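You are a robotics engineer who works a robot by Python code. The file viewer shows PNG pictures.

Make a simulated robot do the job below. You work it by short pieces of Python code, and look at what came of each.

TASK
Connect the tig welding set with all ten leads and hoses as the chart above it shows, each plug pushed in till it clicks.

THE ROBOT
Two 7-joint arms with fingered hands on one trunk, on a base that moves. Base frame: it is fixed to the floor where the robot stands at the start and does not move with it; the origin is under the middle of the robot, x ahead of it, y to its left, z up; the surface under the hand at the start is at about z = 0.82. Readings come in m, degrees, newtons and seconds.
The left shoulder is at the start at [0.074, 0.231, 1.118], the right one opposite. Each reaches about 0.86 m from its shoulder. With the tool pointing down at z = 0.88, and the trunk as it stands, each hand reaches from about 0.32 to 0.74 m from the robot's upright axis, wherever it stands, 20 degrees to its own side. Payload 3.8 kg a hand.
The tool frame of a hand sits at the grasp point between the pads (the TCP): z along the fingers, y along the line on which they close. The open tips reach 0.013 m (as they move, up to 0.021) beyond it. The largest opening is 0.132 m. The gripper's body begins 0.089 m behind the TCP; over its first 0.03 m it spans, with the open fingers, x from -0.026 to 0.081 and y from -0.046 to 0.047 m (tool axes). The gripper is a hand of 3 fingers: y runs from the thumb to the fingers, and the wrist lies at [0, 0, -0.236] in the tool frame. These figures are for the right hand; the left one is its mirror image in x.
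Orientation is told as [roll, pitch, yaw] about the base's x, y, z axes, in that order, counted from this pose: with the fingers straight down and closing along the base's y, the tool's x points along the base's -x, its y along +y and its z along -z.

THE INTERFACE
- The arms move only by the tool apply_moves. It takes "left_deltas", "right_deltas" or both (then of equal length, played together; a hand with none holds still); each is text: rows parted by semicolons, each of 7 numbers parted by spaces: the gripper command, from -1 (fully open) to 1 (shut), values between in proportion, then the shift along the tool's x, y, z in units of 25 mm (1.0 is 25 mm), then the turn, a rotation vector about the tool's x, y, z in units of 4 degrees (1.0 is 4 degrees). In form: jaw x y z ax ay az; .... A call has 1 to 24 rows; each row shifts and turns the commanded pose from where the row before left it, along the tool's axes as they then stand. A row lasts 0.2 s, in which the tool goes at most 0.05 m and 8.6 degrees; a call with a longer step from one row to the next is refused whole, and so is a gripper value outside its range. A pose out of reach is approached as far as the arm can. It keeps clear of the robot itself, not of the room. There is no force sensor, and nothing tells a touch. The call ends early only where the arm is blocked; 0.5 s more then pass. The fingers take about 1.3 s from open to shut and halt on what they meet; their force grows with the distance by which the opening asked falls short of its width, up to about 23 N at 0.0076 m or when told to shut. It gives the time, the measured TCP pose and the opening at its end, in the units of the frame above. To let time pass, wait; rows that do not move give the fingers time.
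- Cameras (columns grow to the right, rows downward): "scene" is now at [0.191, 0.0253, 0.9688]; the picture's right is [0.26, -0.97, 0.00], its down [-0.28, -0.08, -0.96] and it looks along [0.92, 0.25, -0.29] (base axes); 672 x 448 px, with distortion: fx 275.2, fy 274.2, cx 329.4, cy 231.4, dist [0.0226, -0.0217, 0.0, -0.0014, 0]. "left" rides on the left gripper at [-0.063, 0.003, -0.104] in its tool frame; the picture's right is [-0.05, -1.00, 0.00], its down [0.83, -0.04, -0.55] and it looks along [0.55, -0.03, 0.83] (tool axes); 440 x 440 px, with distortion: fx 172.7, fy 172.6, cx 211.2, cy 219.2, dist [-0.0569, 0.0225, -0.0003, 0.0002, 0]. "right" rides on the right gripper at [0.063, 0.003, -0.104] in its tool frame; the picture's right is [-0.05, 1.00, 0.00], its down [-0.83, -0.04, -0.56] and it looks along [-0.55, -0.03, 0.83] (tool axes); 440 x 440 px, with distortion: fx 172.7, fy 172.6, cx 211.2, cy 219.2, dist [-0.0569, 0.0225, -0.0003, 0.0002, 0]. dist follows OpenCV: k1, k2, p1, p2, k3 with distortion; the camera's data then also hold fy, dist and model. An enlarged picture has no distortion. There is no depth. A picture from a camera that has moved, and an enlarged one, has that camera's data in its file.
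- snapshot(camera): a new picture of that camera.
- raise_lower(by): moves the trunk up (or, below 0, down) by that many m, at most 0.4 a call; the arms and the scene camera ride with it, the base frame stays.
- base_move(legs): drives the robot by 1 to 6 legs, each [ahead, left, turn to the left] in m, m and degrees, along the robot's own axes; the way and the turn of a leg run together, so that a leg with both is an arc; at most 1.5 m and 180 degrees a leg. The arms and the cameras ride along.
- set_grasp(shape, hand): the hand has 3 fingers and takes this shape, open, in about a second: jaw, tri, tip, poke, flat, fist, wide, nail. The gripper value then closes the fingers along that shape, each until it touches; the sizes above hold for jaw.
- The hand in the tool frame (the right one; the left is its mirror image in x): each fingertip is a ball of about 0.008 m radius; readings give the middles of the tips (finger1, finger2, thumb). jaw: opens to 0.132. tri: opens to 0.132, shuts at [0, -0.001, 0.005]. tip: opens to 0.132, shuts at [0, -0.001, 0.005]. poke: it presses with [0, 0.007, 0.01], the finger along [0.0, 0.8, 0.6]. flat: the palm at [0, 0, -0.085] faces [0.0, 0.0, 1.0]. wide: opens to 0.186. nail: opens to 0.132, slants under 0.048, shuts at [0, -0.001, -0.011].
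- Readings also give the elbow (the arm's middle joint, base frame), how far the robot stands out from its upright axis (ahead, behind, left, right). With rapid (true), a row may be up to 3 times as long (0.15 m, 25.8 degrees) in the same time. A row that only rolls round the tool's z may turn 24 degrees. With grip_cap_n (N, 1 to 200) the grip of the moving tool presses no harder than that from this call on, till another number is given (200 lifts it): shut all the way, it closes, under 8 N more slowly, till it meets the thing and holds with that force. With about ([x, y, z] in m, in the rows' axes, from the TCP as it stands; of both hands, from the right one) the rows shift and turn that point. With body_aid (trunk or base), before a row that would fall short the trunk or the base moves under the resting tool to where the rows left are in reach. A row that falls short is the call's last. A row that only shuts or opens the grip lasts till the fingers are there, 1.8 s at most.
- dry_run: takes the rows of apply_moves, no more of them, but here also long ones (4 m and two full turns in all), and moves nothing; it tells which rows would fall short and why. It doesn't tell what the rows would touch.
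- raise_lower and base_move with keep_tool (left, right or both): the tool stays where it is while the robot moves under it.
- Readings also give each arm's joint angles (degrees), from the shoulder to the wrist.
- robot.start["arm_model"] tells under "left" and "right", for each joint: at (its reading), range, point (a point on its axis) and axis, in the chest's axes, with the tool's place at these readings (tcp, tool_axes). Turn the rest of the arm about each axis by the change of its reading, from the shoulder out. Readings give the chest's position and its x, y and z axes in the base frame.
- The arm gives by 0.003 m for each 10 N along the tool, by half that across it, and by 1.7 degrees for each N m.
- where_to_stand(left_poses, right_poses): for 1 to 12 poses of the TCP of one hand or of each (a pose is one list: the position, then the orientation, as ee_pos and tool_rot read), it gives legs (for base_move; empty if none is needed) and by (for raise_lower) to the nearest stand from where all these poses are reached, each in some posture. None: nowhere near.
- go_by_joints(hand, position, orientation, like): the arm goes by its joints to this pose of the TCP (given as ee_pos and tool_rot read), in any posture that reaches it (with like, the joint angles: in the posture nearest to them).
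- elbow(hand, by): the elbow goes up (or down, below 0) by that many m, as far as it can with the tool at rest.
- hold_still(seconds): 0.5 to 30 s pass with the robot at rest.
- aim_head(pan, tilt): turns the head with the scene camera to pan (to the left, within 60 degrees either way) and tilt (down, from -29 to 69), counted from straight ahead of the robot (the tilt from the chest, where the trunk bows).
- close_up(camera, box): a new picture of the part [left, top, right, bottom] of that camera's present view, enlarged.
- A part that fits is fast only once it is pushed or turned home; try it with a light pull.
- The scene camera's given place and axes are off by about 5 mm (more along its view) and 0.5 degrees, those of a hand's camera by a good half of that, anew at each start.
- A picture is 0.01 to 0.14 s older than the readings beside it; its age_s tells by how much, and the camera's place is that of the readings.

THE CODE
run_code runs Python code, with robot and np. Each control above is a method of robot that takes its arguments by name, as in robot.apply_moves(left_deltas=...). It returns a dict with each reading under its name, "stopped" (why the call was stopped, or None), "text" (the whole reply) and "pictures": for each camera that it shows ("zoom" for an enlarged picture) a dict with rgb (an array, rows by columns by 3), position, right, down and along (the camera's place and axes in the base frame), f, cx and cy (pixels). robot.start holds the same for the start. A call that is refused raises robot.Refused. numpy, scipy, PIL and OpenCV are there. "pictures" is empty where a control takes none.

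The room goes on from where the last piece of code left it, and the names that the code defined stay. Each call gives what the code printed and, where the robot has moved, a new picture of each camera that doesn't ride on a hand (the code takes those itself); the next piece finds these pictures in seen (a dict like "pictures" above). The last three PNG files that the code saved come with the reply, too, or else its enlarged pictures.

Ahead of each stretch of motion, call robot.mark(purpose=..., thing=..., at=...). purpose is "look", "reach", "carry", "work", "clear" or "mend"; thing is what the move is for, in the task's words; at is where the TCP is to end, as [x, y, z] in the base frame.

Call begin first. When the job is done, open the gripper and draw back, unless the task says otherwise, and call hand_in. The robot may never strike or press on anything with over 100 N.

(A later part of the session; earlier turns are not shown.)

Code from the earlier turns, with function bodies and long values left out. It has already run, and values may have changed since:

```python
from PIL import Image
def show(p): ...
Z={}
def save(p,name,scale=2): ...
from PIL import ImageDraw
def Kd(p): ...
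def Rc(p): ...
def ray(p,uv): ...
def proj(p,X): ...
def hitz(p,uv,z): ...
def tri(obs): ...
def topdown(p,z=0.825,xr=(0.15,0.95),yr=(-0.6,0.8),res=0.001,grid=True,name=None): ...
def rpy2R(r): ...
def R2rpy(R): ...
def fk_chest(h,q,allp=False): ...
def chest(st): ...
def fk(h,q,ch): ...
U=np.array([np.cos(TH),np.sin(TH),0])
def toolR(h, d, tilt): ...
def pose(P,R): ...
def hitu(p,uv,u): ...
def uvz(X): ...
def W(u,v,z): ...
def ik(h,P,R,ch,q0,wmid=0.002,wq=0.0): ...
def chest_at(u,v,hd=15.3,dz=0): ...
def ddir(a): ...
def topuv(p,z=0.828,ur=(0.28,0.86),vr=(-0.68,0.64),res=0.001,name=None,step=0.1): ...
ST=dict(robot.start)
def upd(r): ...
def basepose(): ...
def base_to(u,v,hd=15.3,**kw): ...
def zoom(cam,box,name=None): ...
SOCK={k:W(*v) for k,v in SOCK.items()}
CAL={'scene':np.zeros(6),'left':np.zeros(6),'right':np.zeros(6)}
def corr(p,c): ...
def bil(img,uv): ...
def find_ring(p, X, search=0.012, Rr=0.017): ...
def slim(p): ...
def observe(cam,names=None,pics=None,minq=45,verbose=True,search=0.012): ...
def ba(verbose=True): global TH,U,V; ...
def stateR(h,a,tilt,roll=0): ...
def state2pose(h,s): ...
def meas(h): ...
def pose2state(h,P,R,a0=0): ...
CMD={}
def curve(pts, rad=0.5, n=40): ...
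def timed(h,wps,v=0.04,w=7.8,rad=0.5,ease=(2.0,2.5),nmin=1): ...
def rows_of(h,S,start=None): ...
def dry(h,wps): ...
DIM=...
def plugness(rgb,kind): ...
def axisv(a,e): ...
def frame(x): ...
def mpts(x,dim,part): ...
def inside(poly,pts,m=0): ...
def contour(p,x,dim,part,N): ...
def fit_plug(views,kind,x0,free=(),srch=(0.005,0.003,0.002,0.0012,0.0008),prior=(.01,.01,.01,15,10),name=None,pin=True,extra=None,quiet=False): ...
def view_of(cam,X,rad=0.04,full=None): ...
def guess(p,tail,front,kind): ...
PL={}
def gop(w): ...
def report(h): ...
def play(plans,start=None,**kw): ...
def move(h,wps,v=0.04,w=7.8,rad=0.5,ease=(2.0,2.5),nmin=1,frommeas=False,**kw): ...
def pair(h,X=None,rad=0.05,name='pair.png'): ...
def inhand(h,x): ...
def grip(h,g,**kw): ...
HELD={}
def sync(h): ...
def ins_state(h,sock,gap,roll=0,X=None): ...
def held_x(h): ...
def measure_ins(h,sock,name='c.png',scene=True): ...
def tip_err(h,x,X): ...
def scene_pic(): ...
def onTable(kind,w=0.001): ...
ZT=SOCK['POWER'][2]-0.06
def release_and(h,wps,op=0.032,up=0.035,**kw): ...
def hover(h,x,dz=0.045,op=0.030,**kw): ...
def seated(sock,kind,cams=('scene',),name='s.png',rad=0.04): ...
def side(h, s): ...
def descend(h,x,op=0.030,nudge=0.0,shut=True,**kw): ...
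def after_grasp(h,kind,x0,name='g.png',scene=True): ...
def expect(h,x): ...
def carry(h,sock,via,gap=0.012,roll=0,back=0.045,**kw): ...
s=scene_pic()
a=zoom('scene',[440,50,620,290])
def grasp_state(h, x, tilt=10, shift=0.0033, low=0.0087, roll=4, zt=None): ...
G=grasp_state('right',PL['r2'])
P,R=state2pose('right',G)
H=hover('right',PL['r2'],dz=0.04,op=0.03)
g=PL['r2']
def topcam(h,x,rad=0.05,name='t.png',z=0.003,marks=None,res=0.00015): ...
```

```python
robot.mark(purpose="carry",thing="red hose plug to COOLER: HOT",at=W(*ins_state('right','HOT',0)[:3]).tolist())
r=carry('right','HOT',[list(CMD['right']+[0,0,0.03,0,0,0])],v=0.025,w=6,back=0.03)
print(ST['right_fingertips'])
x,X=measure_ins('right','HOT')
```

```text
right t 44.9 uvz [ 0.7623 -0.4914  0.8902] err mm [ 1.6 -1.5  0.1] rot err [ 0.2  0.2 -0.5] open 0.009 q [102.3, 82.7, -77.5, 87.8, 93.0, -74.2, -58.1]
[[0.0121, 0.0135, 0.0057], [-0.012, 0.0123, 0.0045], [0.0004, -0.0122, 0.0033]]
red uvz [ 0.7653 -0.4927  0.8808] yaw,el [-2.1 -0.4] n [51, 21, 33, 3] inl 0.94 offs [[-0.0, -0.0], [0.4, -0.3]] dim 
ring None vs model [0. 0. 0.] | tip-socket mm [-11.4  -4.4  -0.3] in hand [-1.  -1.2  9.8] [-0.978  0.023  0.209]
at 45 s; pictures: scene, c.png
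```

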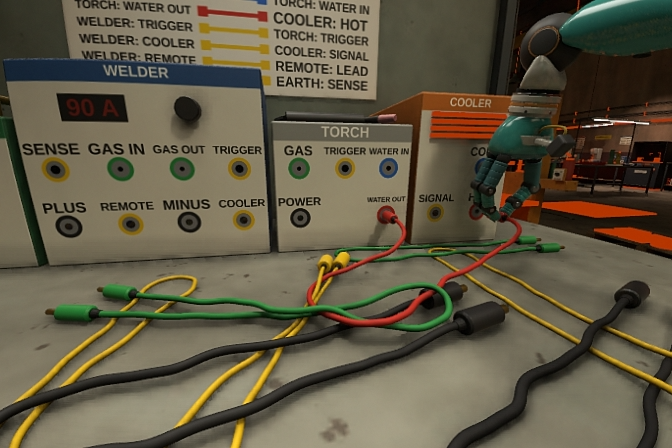

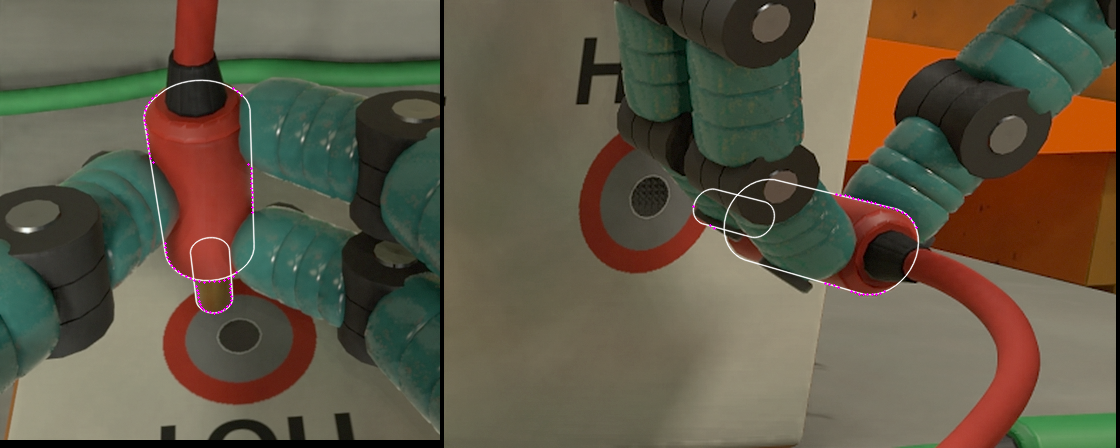

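```python
def lineup(h,sock,X,roll=0,gap=0.003,name='d.png'):
    sync(h); I=ins_state(h,sock,gap,roll,X=X)
    move(h,[I],v=0.006,w=3,ease=(1,1.5))
    return measure_ins(h,sock,name=name)
def push(h,sock,x,X,over=0.005,name='e.png'):
    Lp=DIM[HELD[h][0]][2]; e=tip_err(h,x,X); c=CMD[h].copy(); lag=(uvz(meas(h)[0])-c[:3])
    a=c+[max(-e[0]-0.0012,0),-e[1],-e[2],0,0,0]; b=a.copy(); b[0]=c[0]-e[0]+Lp+over
    robot.mark(purpose="work",thing="%s plug into %s"%(HELD[h][0],LABEL[sock]),at=W(*b[:3]).tolist())
    move(h,[a,b],v=0.004,rad=0.2,ease=(1,1)); print(ST[h+'_fingertips'])
    return measure_ins(h,sock,name=name)
LABEL={'LEAD':'REMOTE: LEAD','ESENSE':'EARTH: SENSE','WORK':'EARTH: WORK','ARGON':'ARGON: OUT','WSENSE':'WELDER: SENSE','PLUS':'WELDER: PLUS','GASIN':'WELDER: GAS IN','REMOTE':'WELDER: REMOTE','GASOUT':'WELDER: GAS OUT','MINUS':'WELDER: MINUS','WTRIG':'WELDER: TRIGGER','WCOOL':'WELDER: COOLER','GAS':'TORCH: GAS','POWER':'TORCH: POWER','TTRIG':'TORCH: TRIGGER','WIN':'TORCH: WATER IN','WOUT':'TORCH: WATER OUT','SIGNAL':'COOLER: SIGNAL','COLD':'COOLER: COLD','HOT':'COOLER: HOT'}
x,X=lineup('right','HOT',X)
e=tip_err('right',x,X)
if np.abs(e[1:]).max()<0.0025: x,X=push('right','HOT',x,X)
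```

```text
right t 46.1 uvz [ 0.7688 -0.4874  0.8898] err mm [-1.8  0.9 -0.5] rot err [-0.1 -0.   0.1] open 0.009 q [102.5, 81.4, -77.2, 86.4, 92.8, -74.3, -60.4]
red uvz [ 0.7733 -0.4875  0.8814] yaw,el [-0.2  0.5] n [46, 20, 42, 2] inl 0.94 offs [[0.1, 0.0], [0.4, -0.3]] dim 
ring (np.float64(16.62), 32) vs model [-0.  -0.3  0.8] | tip-socket mm [-3.4  2.2 -0. ] in hand [-2.6  0.   9.1] [-0.979  0.017  0.202]
right t 48.2 uvz [ 0.792  -0.487   0.8956] err mm [-1.9  3.5  5.3] rot err [ 0.2 -0.2  0.4] open 0.0043 q [103.1, 77.6, -76.6, 79.4, 93.2, -75.4, -63.8]
[[0.0122, 0.0064, 0.0035], [-0.0123, 0.0049, 0.0031], [-0.0003, -0.0005, -0.0016]]
red uvz [ 0.7964 -0.4883  0.888 ] yaw,el [2.5 0.5] n [11, 0, 6, 4] inl 0.9 offs [[-0.1, -0.0], [-0.4, -0.4]] dim 
ring None vs model [0. 0. 0.] | tip-socket mm [19.7  2.6  7.4] in hand [-2.6 -1.3  8.3] [-0.977  0.059  0.204]
at 48 s; pictures: scene, d.png, e.png
```

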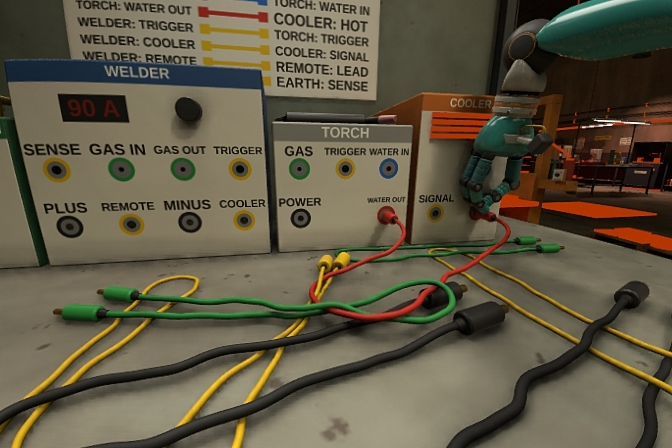

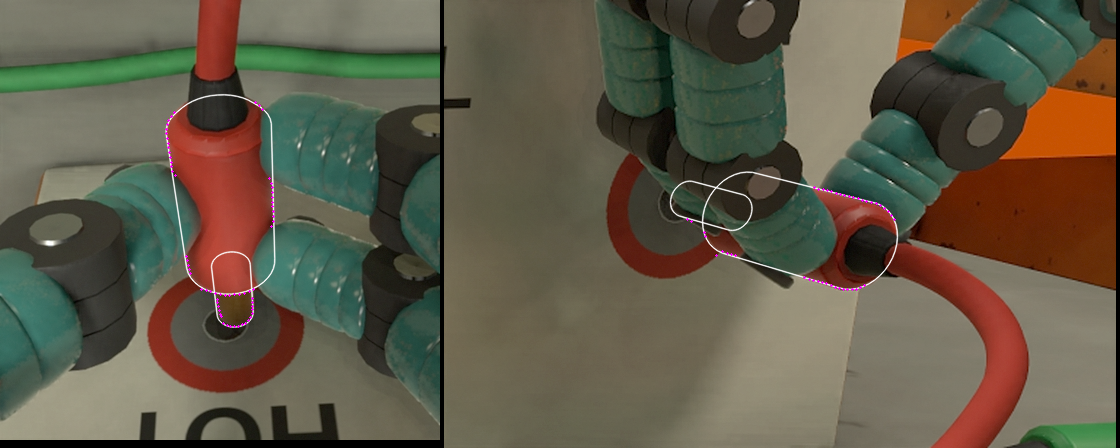

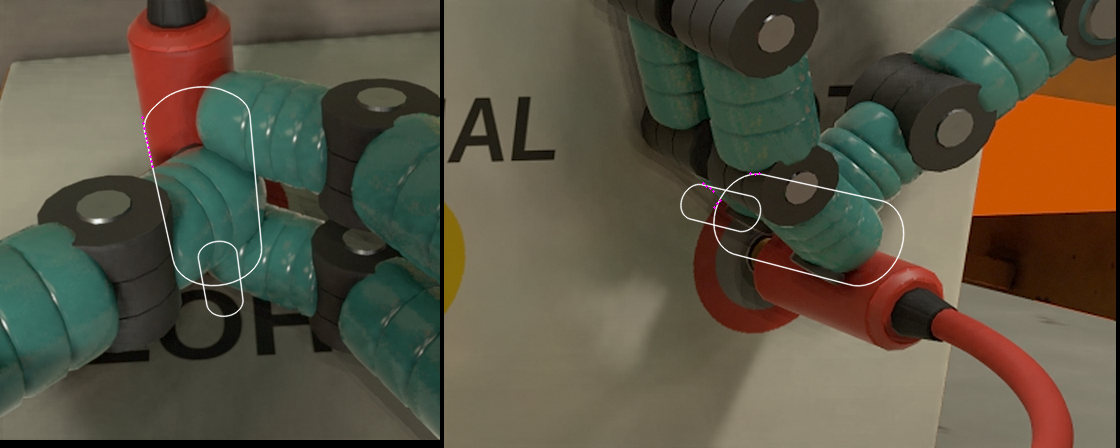

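```python
robot.mark(purpose="mend",thing="red plug half in COOLER: HOT",at=W(0.78,-0.489,0.886).tolist())
c=CMD['right'].copy()
r=move('right',[list(c+[-0.003,0.002,0.010,0,0,0])+[1.0],list(c+[-0.012,0.002,0.014,0,0,0])+[gop(0.032)]],v=0.006,ease=(1,1))
r=grip('right',gop(0.032))
def in_socket(h,sock,kind,depth=0.008,name='a.png'):
    Lb,rb,Lp,rp=DIM[kind]; x0=np.r_[uvz(SOCK[sock]-U*(Lb/2+Lp-depth)),0,0]
    vs=[view_of(c,W(*x0[:3]),0.045) for c in(h,'scene')]
    x,_=fit_plug(vs,kind,x0,name=name,pin=False,prior=(.006,.004,.004,8,8)); C,d,_,_=frame(x)
    print('front face - socket mm',(uvz(C+d*Lb/2-SOCK[sock])*1000).round(1)); return x
x=in_socket('right','HOT','red')
```

```text
right t 49.7 uvz [ 0.7815 -0.4872  0.9056] err mm [-0.5  1.3  1.3] rot err [-0.2 -0.1  0.4] open 0.0304 q [103.6, 79.7, -76.0, 82.7, 93.1, -76.6, -62.3]
right t 49.9 uvz [ 0.7815 -0.4873  0.9054] err mm [-0.4  1.2  1.1] rot err [-0.2 -0.1  0.4] open 0.031 q [103.5, 79.7, -76.0, 82.7, 93.1, -76.6, -62.4]
red uvz [ 0.7871 -0.4881  0.879 ] yaw,el [-2.6  2.6] n [85, 46] inl 0.98 offs [[0.1, 0.0], [0.6, -0.4]] dim 
front face - socket mm [-4.6  0.6 -1.1]
at 50 s; pictures: scene, a.png
```

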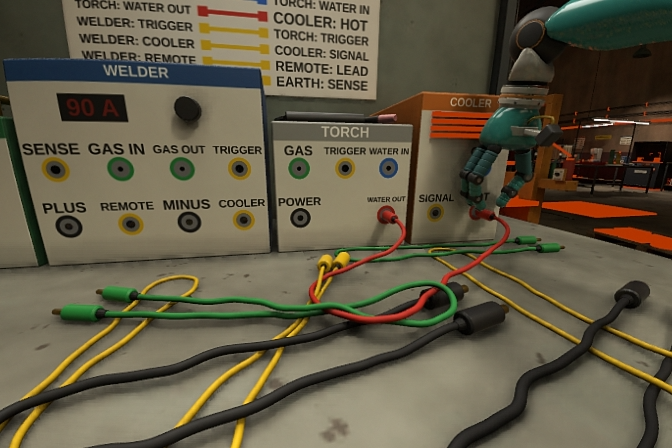

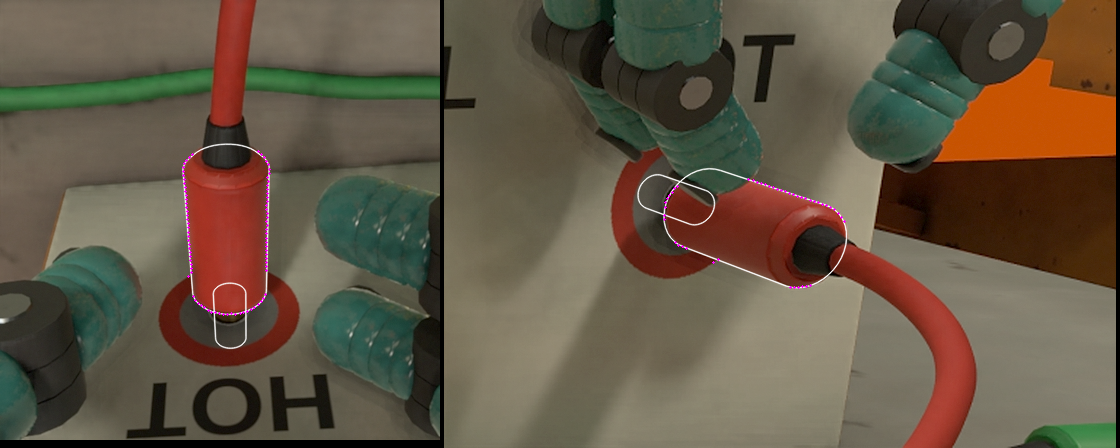

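```python
def deep_state(h,x,tilt=12,shift=0.004,zt=0.003,roll=0):
    C,d,_,_=frame(x); R=stateR(h,x[3],tilt+x[4],roll)
    return np.r_[uvz(C-d*shift-R[:,2]*zt),x[3],tilt+x[4],roll]
x[3]*=0.5; x[4]*=0.5
D=deep_state('right',x); sync('right'); g=gop(0.030)
S=timed('right',[list(D+[0,0,0.008,0,0,0])+[g],list(D)+[g]],v=0.008,ease=(1,2))
r=play({'right':np.r_[S,S[-1:],[np.r_[S[-1][:6],1.0]]]})
x=after_grasp('right','red',x)
```

```text
right t 52.5 uvz [ 0.7822 -0.4877  0.8809] err mm [-0.2  0.3 -1. ] rot err [ 0.2 -0.1 -0.1] open 0.0115 q [100.7, 79.9, -76.1, 84.2, 91.5, -72.6, -60.8]
[[0.0123, 0.0129, 0.0056], [-0.0118, 0.0145, 0.0043], [-0.0002, -0.0141, 0.0026]]
red uvz [ 0.7883 -0.4882  0.8804] yaw,el [-2.  1.] n [77, 0, 32, 0] inl 0.86 offs [[0.1, 0.1], [0.9, 0.2]] dim 
in hand [-5.9 -0.4  1.9] [-0.977 -0.011  0.214]
at 53 s; pictures: scene, g.png
```

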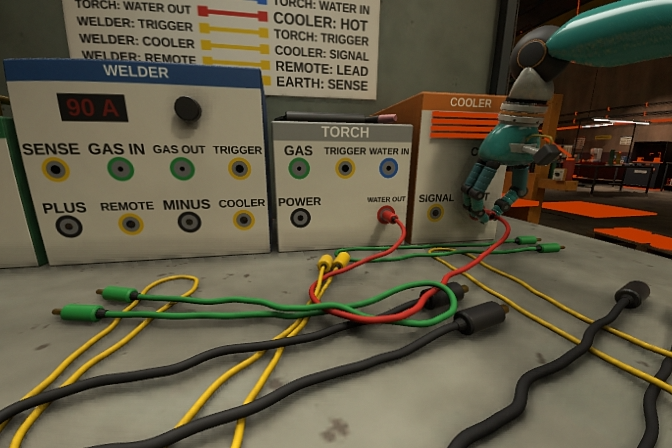

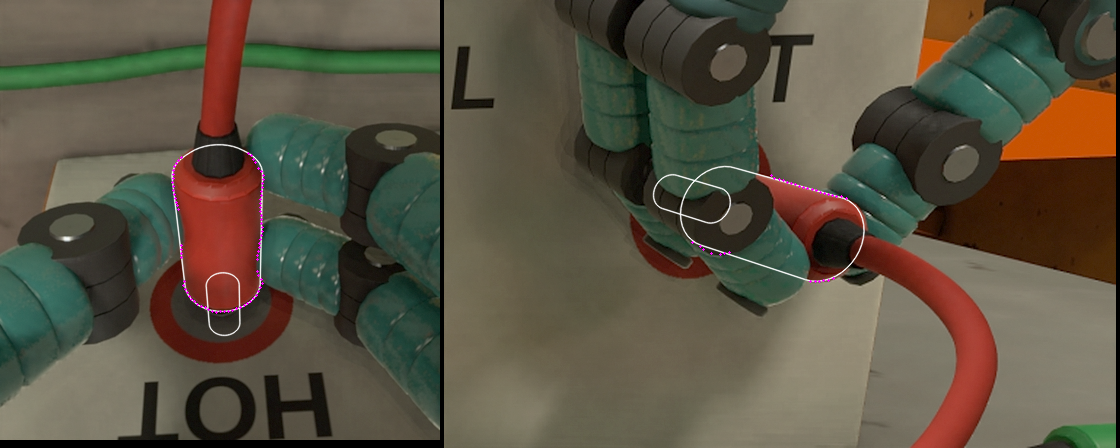

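```python
robot.mark(purpose="work",thing="red hose plug into COOLER: HOT",at=W(*(CMD['right'][:3]+[0.009,0,0])).tolist())
r=move('right',[CMD['right']+[0.0095,0,0.001,0,0,0]],v=0.003,ease=(1,1)); print(ST['right_fingertips'])
x=in_socket('right','HOT','red',0.014)
```

```text
right t 53.7 uvz [ 0.785  -0.4882  0.8812] err mm [-6.8 -0.2 -1.7] rot err [ 0.   0.4 -0.1] open 0.0116 q [100.8, 78.7, -76.0, 82.3, 91.6, -73.3, -61.7]
[[0.0123, 0.0129, 0.0056], [-0.0118, 0.0145, 0.0043], [-0.0002, -0.0141, 0.0026]]
red uvz [ 0.7891 -0.4877  0.88  ] yaw,el [-2.2  0.6] n [79, 32] inl 0.84 offs [[0.1, 0.0], [0.8, -0.1]] dim 
front face - socket mm [-2.6  1.2 -0.7]
at 54 s; pictures: scene, a.png
```

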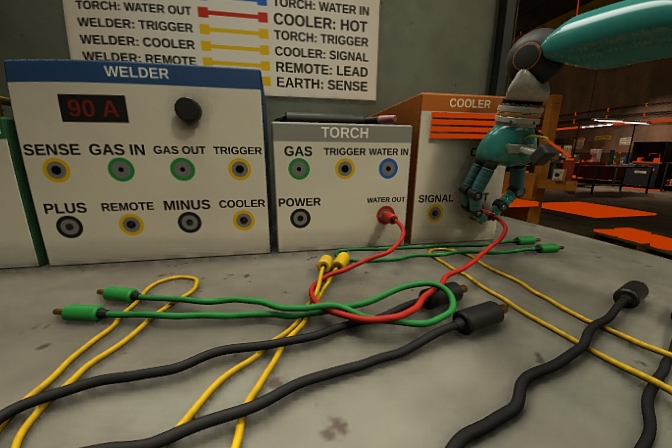

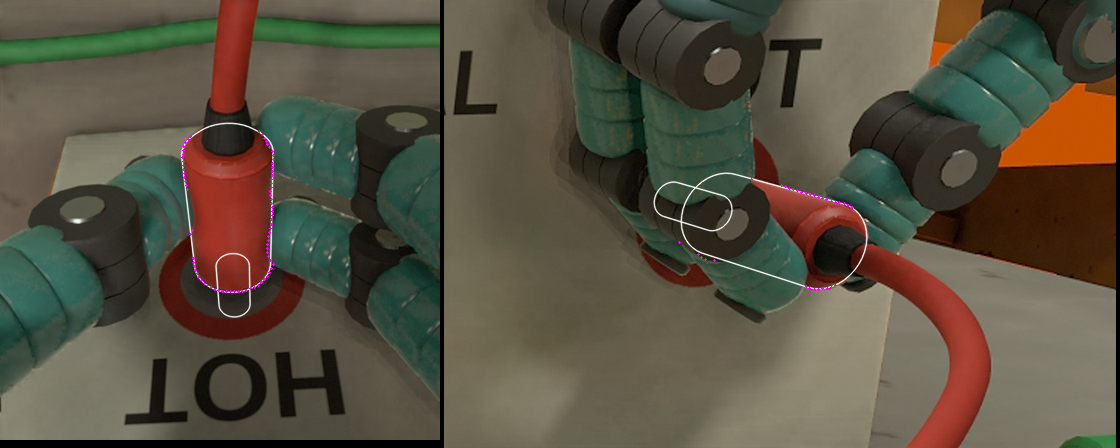

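```python
r=move('right',[CMD['right']+[0.0025,-0.0006,0.0005,2,0,0]],v=0.002,ease=(1,1)); print(ST['right_fingertips'],ST['chest position'])
x=in_socket('right','HOT','red',0.014)
```

```text
right t 54.6 uvz [ 0.789  -0.4892  0.8819] err mm [-5.4 -0.6 -1.5] rot err [-0.2  0.4 -0.5] open 0.0116 q [100.8, 78.1, -75.8, 80.9, 91.9, -73.5, -64.3]
[[0.0123, 0.0129, 0.0056], [-0.0118, 0.0145, 0.0043], [-0.0002, -0.0141, 0.0026]] [0.2265, -0.043, 1.0948]
red uvz [ 0.7937 -0.4893  0.8806] yaw,el [-1.5  0.9] n [82, 36] inl 0.86 offs [[0.1, 0.1], [0.6, 0.1]] dim 
front face - socket mm [ 2.  -0.2 -0. ]
at 55 s; pictures: scene, a.png
```

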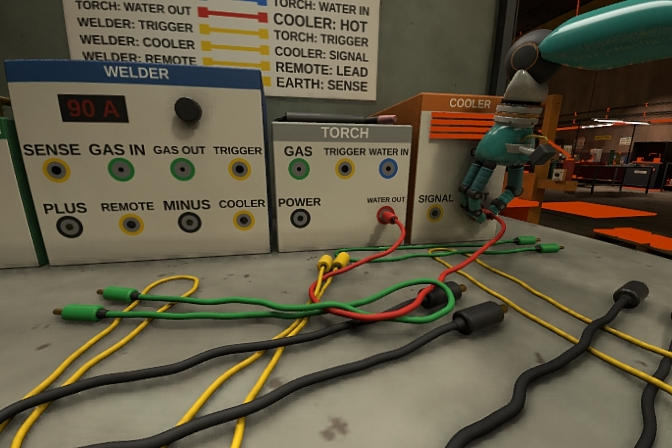

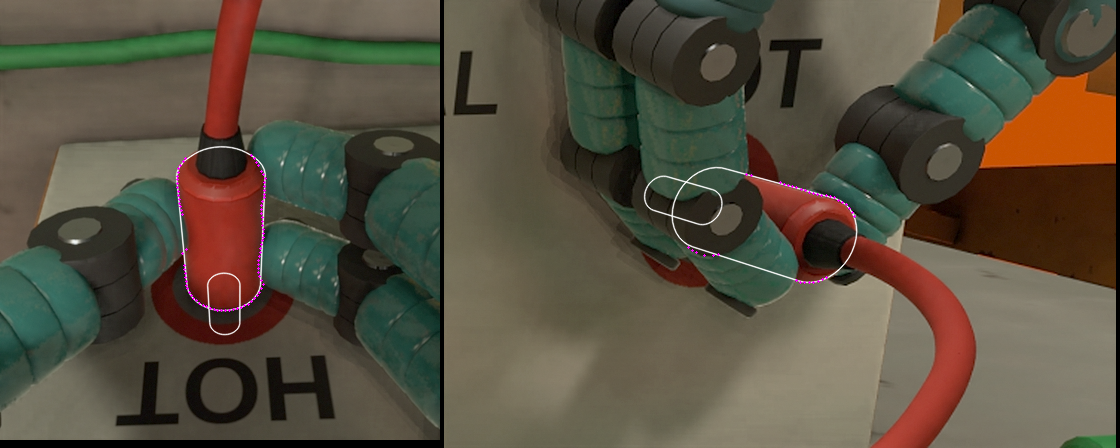

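```python
def pull(h,amount=0.0025):
    lag=uvz(meas(h)[0])[0]-CMD[h][0]; u0=uvz(meas(h)[0])[0]
    move(h,[CMD[h]+[lag-amount,0,0,0,0,0]],v=0.004,ease=(1,1)); print('hand came back mm',round((u0-uvz(meas(h)[0])[0])*1000,1))
pull('right',0.003)
x=in_socket('right','HOT','red',0.015)
s=scene_pic()
a=zoom('scene',[280,235,400,315]); save(a,'b.png',1.6)
topuv(s,ur=(0.4,0.82),vr=(-0.65,0.25),res=0.0006,name='c.png',z=ZT+0.006)
Z['yc']=corr(a,CAL['scene'])
```

```text
right t 55.6 uvz [ 0.7889 -0.489   0.8825] err mm [ 2.9 -0.4 -0.9] rot err [ 0.1 -0.3 -0.3] open 0.0115 q [102.9, 79.9, -78.3, 83.1, 92.7, -71.8, -63.5]
hand came back mm 0.1
red uvz [ 0.7927 -0.4891  0.8799] yaw,el [-0.9 -0.4] n [82, 10] inl 0.83 offs [[0.0, -0.0], [0.1, -0.5]] dim 
front face - socket mm [ 1.   0.1 -1.1]
at 56 s; pictures: scene, a.png, b.png, c.png
```

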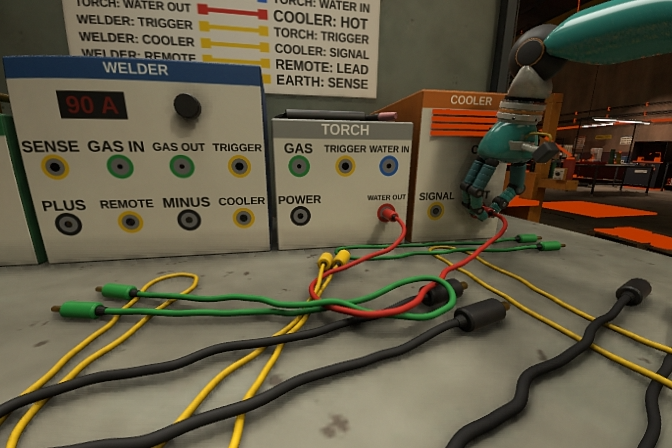

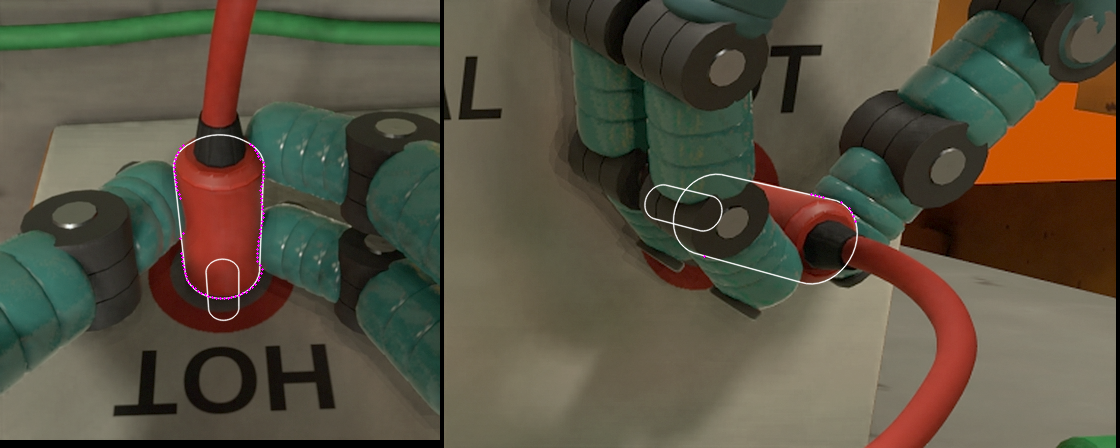

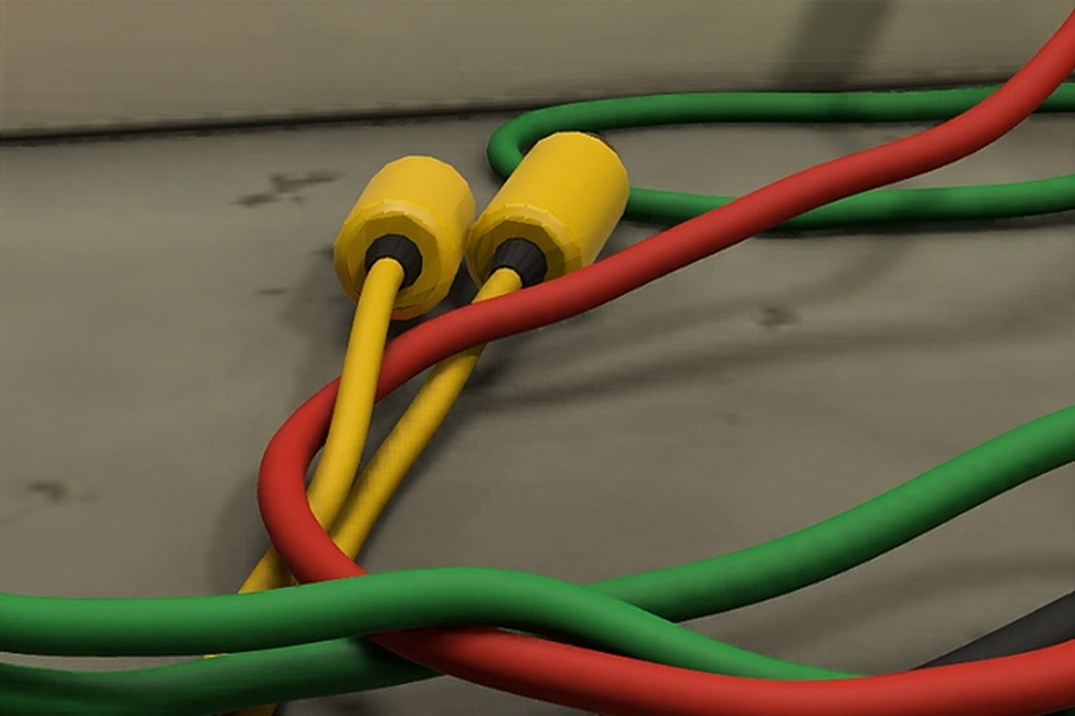

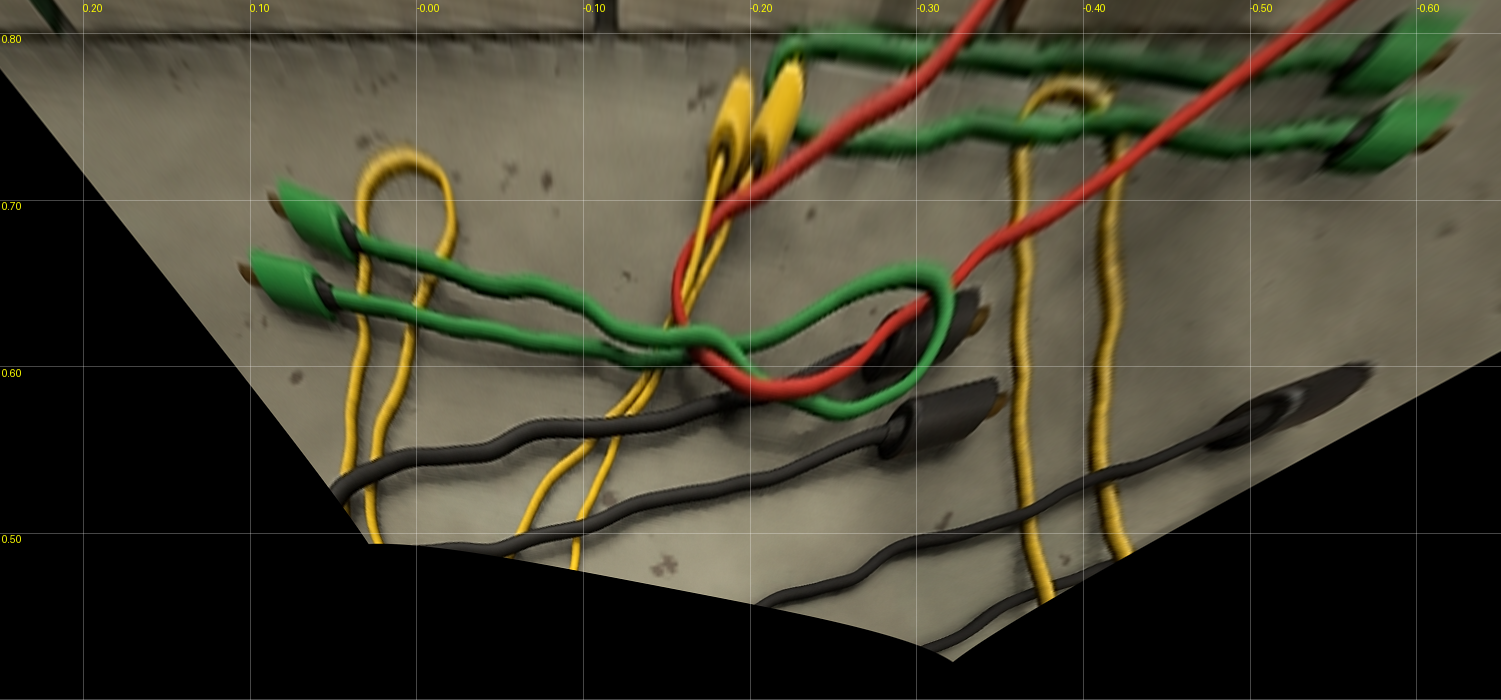

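```python
p=Z['yc']
g1=guess(p,(398/1.6,262/1.6),(420/1.6,210/1.6),'yellow'); g2=guess(p,(527/1.6,262/1.6),(575/1.6,185/1.6),'yellow'); print(g1,g2)
g1=np.array([0.728,-0.186,0.834,-16,-10.]); g2[3]=-28
def restOn(kind,w=0.0005):
    Lb,rb=DIM[kind][:2]
    return lambda y:[(y[2]-(ZT+rb+(Lb/2-0.001)*abs(np.sin(np.radians(y[4])))))/w]
vs=[view_of('scene',W(0.73,-0.2,0.835),0.045)]
PL['yc1'],_=fit_plug(vs,'yellow',g1,name='a.png',extra=restOn('yellow'),pin=False)
PL['yc2'],_=fit_plug(vs,'yellow',g2,name='b.png',extra=restOn('yellow'),pin=False,prior=(.01,.01,.01,15,4))
x=PL['yc1']
robot.mark(purpose="reach",thing="yellow lead plug",at=W(*x[:3]).tolist())
r=release_and('right',[[0.735,-0.40,0.935,-5,10,0,gop(0.032)],[x[0]-0.005,x[1],0.885,x[3],3,-15,gop(0.030)]],rad=0.7)
vs=[view_of(c,W(0.73,-0.2,0.835),0.045) for c in('right','scene')]
PL['yc1'],dm=fit_plug(vs,'yellow',PL['yc1'],name='a.png',free=(0,1,2,3))
PL['yc2'],dm=fit_plug(vs,'yellow',PL['yc2'],name='b.png',free=(0,1,2,3))
seated('HOT','red'); seated('WOUT','red',name='s.png')
```

```text
[  0.724   -0.1863   0.8309 -18.7183   0.    ] [  0.7257  -0.2101   0.8309 -25.5931   0.    ]
yellow uvz [ 0.7209 -0.1853  0.8338] yaw,el [-14.4 -10.1] n [61] inl 0.7 offs [[0.0, 0.8]] dim 
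yellow uvz [ 0.7273 -0.2103  0.8309] yaw,el [-24.9  -0.2] n [57] inl 0.89 offs [[0.0, 0.4]] dim 
right t 59.3 uvz [ 0.7172 -0.1849  0.8856] err mm [1.3 0.4 0.6] rot err [ 0.2 -0.2 -0.2] open 0.0314 q [117.8, 37.4, -83.3, 78.7, 92.7, -98.3, -10.7]
yellow uvz [ 0.72   -0.1848  0.8326] yaw,el [-15.9  -8.1] n [62, 21, 75, 0] inl 0.91 offs [[0.1, -0.0], [0.5, -0.1]] dim [35.9  9.5 10.6  5.2]
yellow uvz [ 0.7273 -0.2099  0.829 ] yaw,el [-27.7   4.3] n [71, 22, 52, 0] inl 0.96 offs [[0.0, -0.1], [-0.2, -0.6]] dim [36.6  9.7 10.2  4.9]
HOT gap mm -1.4 ring 45
WOUT gap mm 0.0 ring 45
at 59 s; pictures: scene, a.png, b.png, s.png
```

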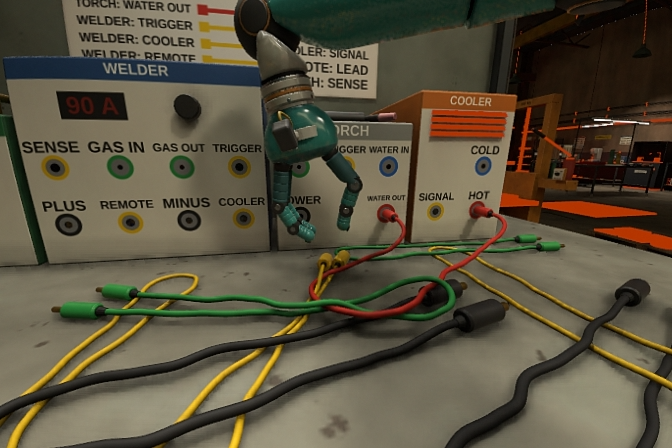

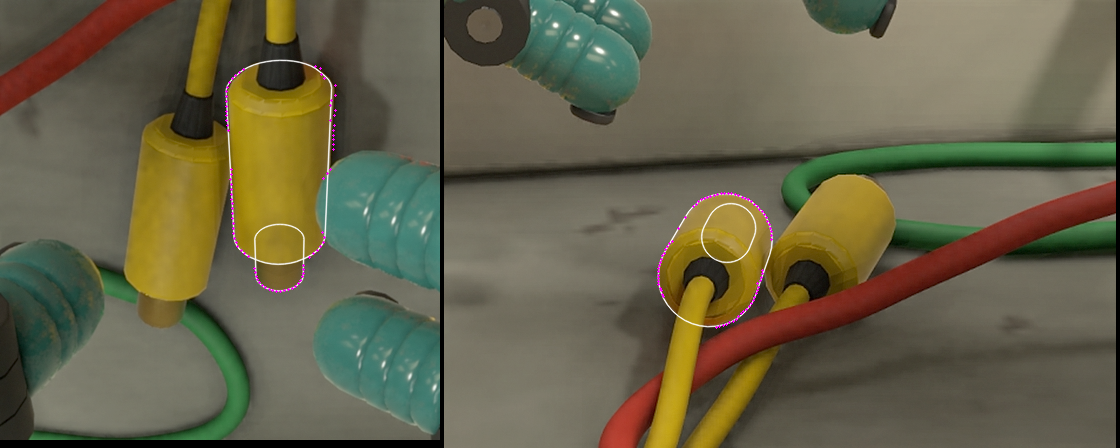

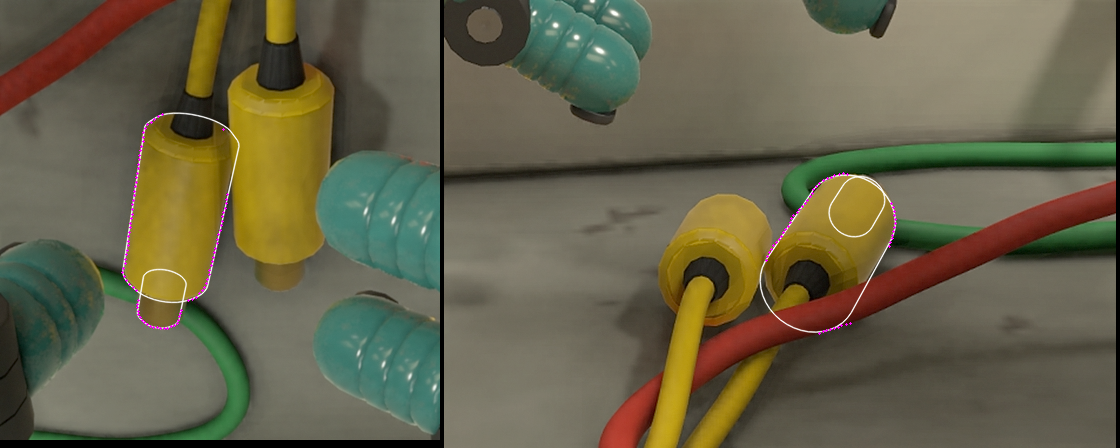

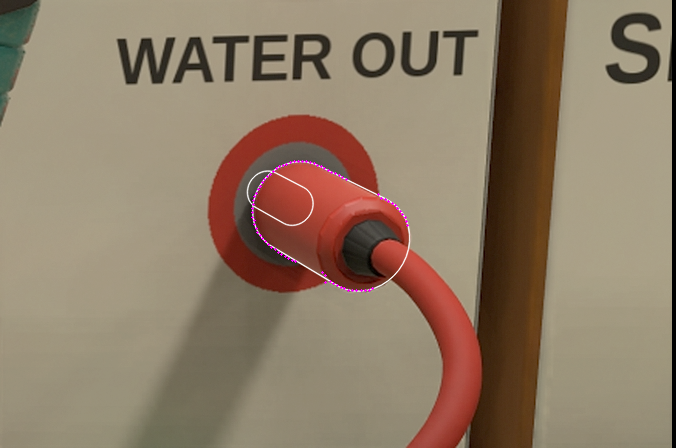

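```python
DIM['yellow']=[0.036,0.0095,0.0105,0.005]
PL['yc1'],_=fit_plug(vs,'yellow',PL['yc1'],extra=restOn('yellow')); PL['yc2'],_=fit_plug(vs,'yellow',PL['yc2'],extra=restOn('yellow'))
C1,d1,s1,n1=frame(PL['yc1']); C2,d2,s2,n2=frame(PL['yc2'])
def dline(X,C,d): e=X-C; return np.linalg.norm(e-d*(e@d))
for sh in (0.003,0.0,-0.002):
  for ang in (10,20,25,30,35,40,45):
    a=np.radians(ang); T=C1-d1*sh+0.0175*(-s1*np.cos(a)+n1*np.sin(a))
    print(sh,ang,'thumb h',round((T[2]-ZT)*1000,1),'clear of right plug',round((dline(T,C2,d2)-0.0175)*1000,1),end=' | ')
  print()
```

```text
yellow uvz [ 0.72   -0.1848  0.8328] yaw,el [-15.9  -8. ] n [62, 20, 75, 0] inl 0.9 offs [[0.1, 0.0], [0.6, 0.0]] dim 
yellow uvz [ 0.7263 -0.2091  0.8311] yaw,el [-27.7   2.4] n [74, 23, 32, 0] inl 0.96 offs [[0.1, -0.0], [0.6, 0.1]] dim 
0.003 10 thumb h 15.3 clear of right plug -11.6 | 0.003 20 thumb h 18.2 clear of right plug -8.6 | 0.003 25 thumb h 19.6 clear of right plug -7.1 | 0.003 30 thumb h 20.9 clear of right plug -5.6 | 0.003 35 thumb h 22.2 clear of right plug -4.1 | 0.003 40 thumb h 23.4 clear of right plug -2.7 | 0.003 45 thumb h 24.5 clear of right plug -1.2 | 
0.0 10 thumb h 14.9 clear of right plug -12.0 | 0.0 20 thumb h 17.8 clear of right plug -8.9 | 0.0 25 thumb h 19.2 clear of right plug -7.4 | 0.0 30 thumb h 20.5 clear of right plug -5.9 | 0.0 35 thumb h 21.8 clear of right plug -4.4 | 0.0 40 thumb h 23.0 clear of right plug -2.9 | 0.0 45 thumb h 24.1 clear of right plug -1.5 | 
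-0.002 10 thumb h 14.6 clear of right plug -12.1 | -0.002 20 thumb h 17.5 clear of right plug -9.1 | -0.002 25 thumb h 18.9 clear of right plug -7.6 | -0.002 30 thumb h 20.2 clear of right plug -6.1 | -0.002 35 thumb h 21.5 clear of right plug -4.6 | -0.002 40 thumb h 22.7 clear of right plug -3.1 | -0.002 45 thumb h 23.8 clear of right plug -1.6 |
at 59 s; pictures: none, as the robot has not moved
```

```python
def tips_at(h,G,half):
    P,R=state2pose(h,G); return np.array([[0.0121,half,0.005],[-0.0121,half,0.005],[0,-half,0.004]])@R.T+P
a=np.radians(53); T=C1-d1*0.001+0.0175*(-s1*np.cos(a)+n1*np.sin(a)); print('thumb h',T[2]-ZT,dline(T,C2,d2))
for roll in np.arange(-24,-34,-0.5):
    R=stateR('right',PL['yc1'][3],1,roll); G=np.r_[uvz(T-R@np.array([0,-0.0185,0.004])),PL['yc1'][3],1,roll]
    tp=tips_at('right',G,0.0195)
    if tp[:2,2].min()-ZT<0.0098: break
print(G,tp[:,2]-ZT,[dline(t,C1,d1) for t in tp])
sync('right'); g=gop(0.023)
S=timed('right',[list(G+[0,0.002,0.018,0,0,0])+[g],list(G)+[g]],v=0.014,ease=(1,3))
r=play({'right':np.r_[S,S[-1:],[np.r_[S[-1][:6],1.0]]]})
x=after_grasp('right','yellow',PL['yc1'])
```

```text
thumb h 0.025833030573137683 0.01832902690887094
[  0.7231  -0.1773   0.8429 -15.8942   1.     -24.    ] [0.0093 0.0097 0.0262] [np.float64(0.024044383100907632), np.float64(0.023864754252335214), np.float64(0.01837789733084394)]
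right t 62.3 uvz [ 0.7238 -0.178   0.8442] err mm [ 0.8 -0.7  1.3] rot err [-0.1 -0.2 -0.1] open 0.0081 q [115.8, 26.4, -87.5, 63.5, 91.0, -102.7, -14.2]
[[0.0115, 0.0096, 0.0048], [-0.0121, 0.0095, 0.0048], [0.0005, -0.0139, 0.0038]]
yellow uvz [ 0.7201 -0.1854  0.8317] yaw,el [-14.6  -3.4] n [34, 18, 49, 0] inl 0.94 offs [[0.0, 0.1], [0.5, 0.4]] dim 
in hand [ 1.8 -2.3 14.6] [-0.997  0.048  0.065]
at 62 s; pictures: scene, g.png
```

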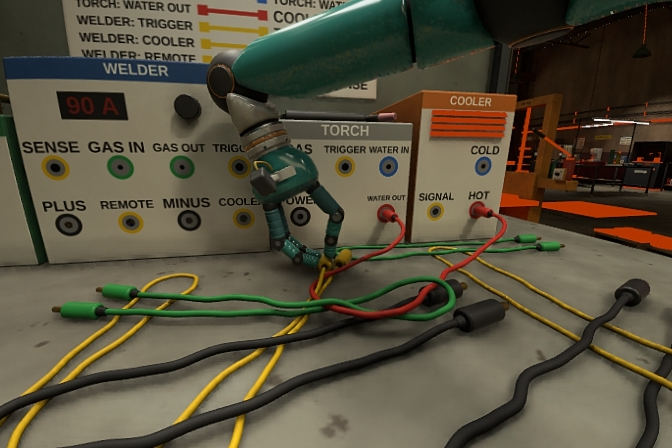

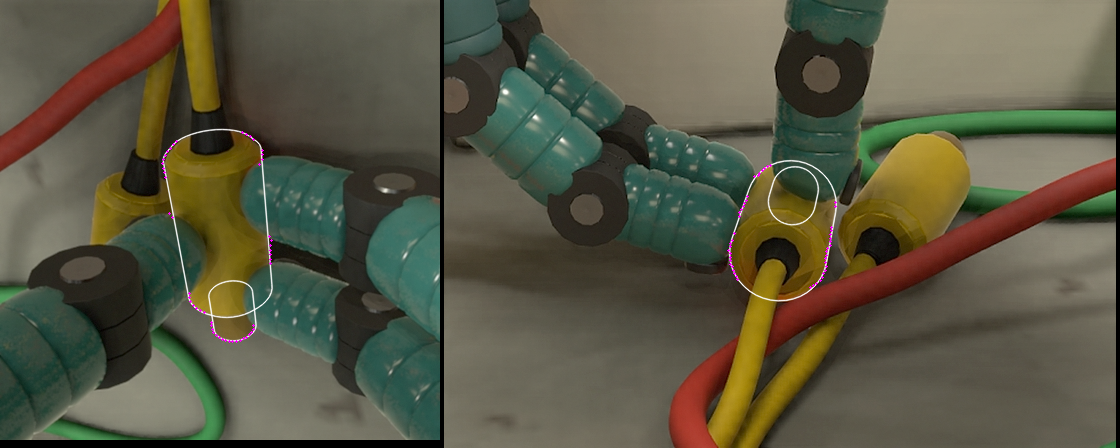

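```python
c=CMD['right'].copy()
robot.mark(purpose="work",thing="yellow plug, slid clear of its twin",at=W(*(c[:3]+[0.002,0.027,0])).tolist())
S=timed('right',[c+[0.002,0.027,0.001,6,0,0]],v=0.008)
r=play({'right':S}); print(ST['right_fingertips'])
x0=held_x('right'); x=after_grasp('right','yellow',x0)
```

```text
right t 63.8 uvz [ 0.725  -0.152   0.8452] err mm [-0.1 -1.7  1.3] rot err [-0.1  0.1 -0.2] open 0.0071 q [117.5, 22.4, -88.7, 60.7, 91.1, -101.8, -19.0]
[[0.0122, 0.0061, 0.0039], [-0.012, 0.0074, 0.0037], [0.0, -0.012, 0.0029]]
[[0.0122, 0.0061, 0.0039], [-0.012, 0.0074, 0.0037], [0.0, -0.012, 0.0029]]
yellow uvz [ 0.7226 -0.1662  0.8319] yaw,el [-11.5  -2. ] n [40, 22, 11, 0] inl 0.96 offs [[0.0, 0.1], [0.8, 0.4]] dim 
in hand [ 0.2 -7.7 18. ] [-0.998 -0.01   0.058]
at 65 s; pictures: scene, g.png
```

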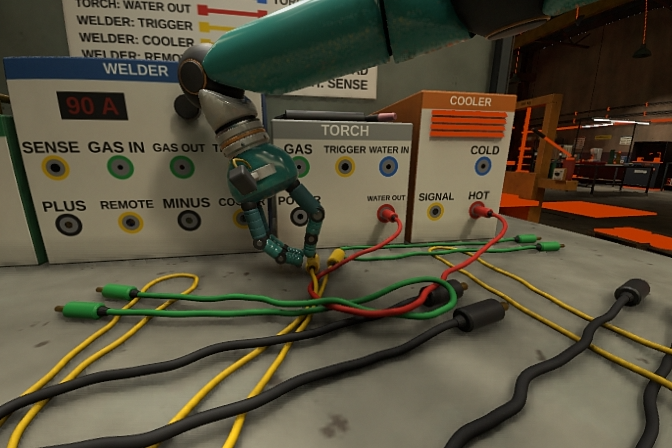

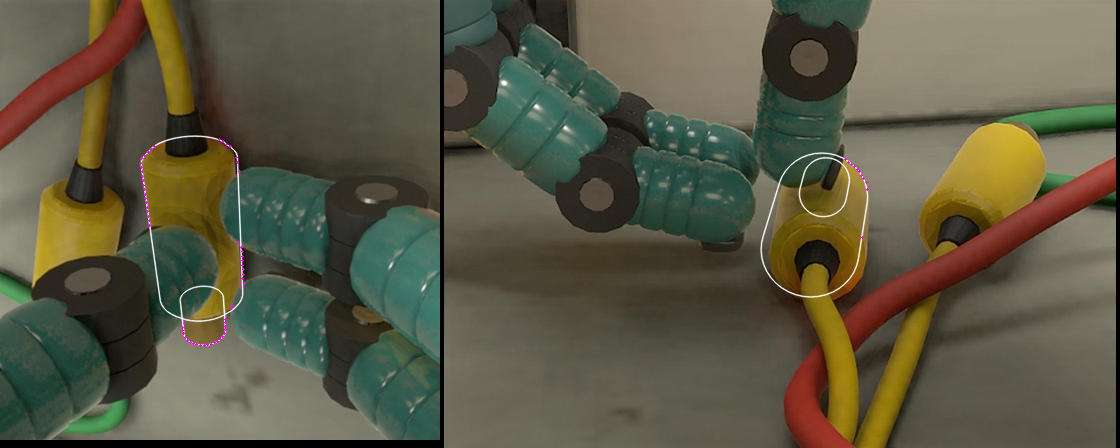

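```python
robot.mark(purpose="reach",thing="yellow lead plug",at=W(0.718,-0.165,0.838).tolist())
c=CMD['right'].copy()
r=move('right',[list(c+[0,0,0.008,0,0,0])+[gop(0.02)],[0.718,-0.164,0.862,-11,5,-8,gop(0.026)]],v=0.012,w=6)
vs=[view_of(c,W(0.73,-0.185,0.835),0.05) for c in('right','scene')]
PL['yc1'],_=fit_plug(vs,'yellow',x,name='a.png',extra=restOn('yellow'))
PL['yc2'],_=fit_plug(vs,'yellow',PL['yc2'],name='b.png',extra=restOn('yellow'),srch=(0.008,0.005,0.003,0.002,0.0012,0.0008))
topcam('right',PL['yc1'],z=0.01,marks=(grasp_state('right',PL['yc1'],roll=-8),0.022))
```

```text
right t 66.5 uvz [ 0.7172 -0.1648  0.8611] err mm [-0.8 -0.8 -0.9] rot err [-0.3 -0.1  0. ] open 0.0255 q [114.9, 39.3, -82.3, 84.6, 89.1, -90.5, -10.2]
yellow uvz [ 0.722  -0.1682  0.8305] yaw,el [-24.1  -0.3] n [4, 18, 4, 0] inl 0.85 offs [[0.0, 0.0], [0.1, 0.1]] dim 
yellow uvz [ 0.7274 -0.2077  0.8307] yaw,el [-26.6   0.7] n [36, 0, 65, 0] inl 0.99 offs [[0.1, -0.0], [0.4, -0.4]] dim
at 67 s; pictures: scene, a.png, b.png, t.png
```

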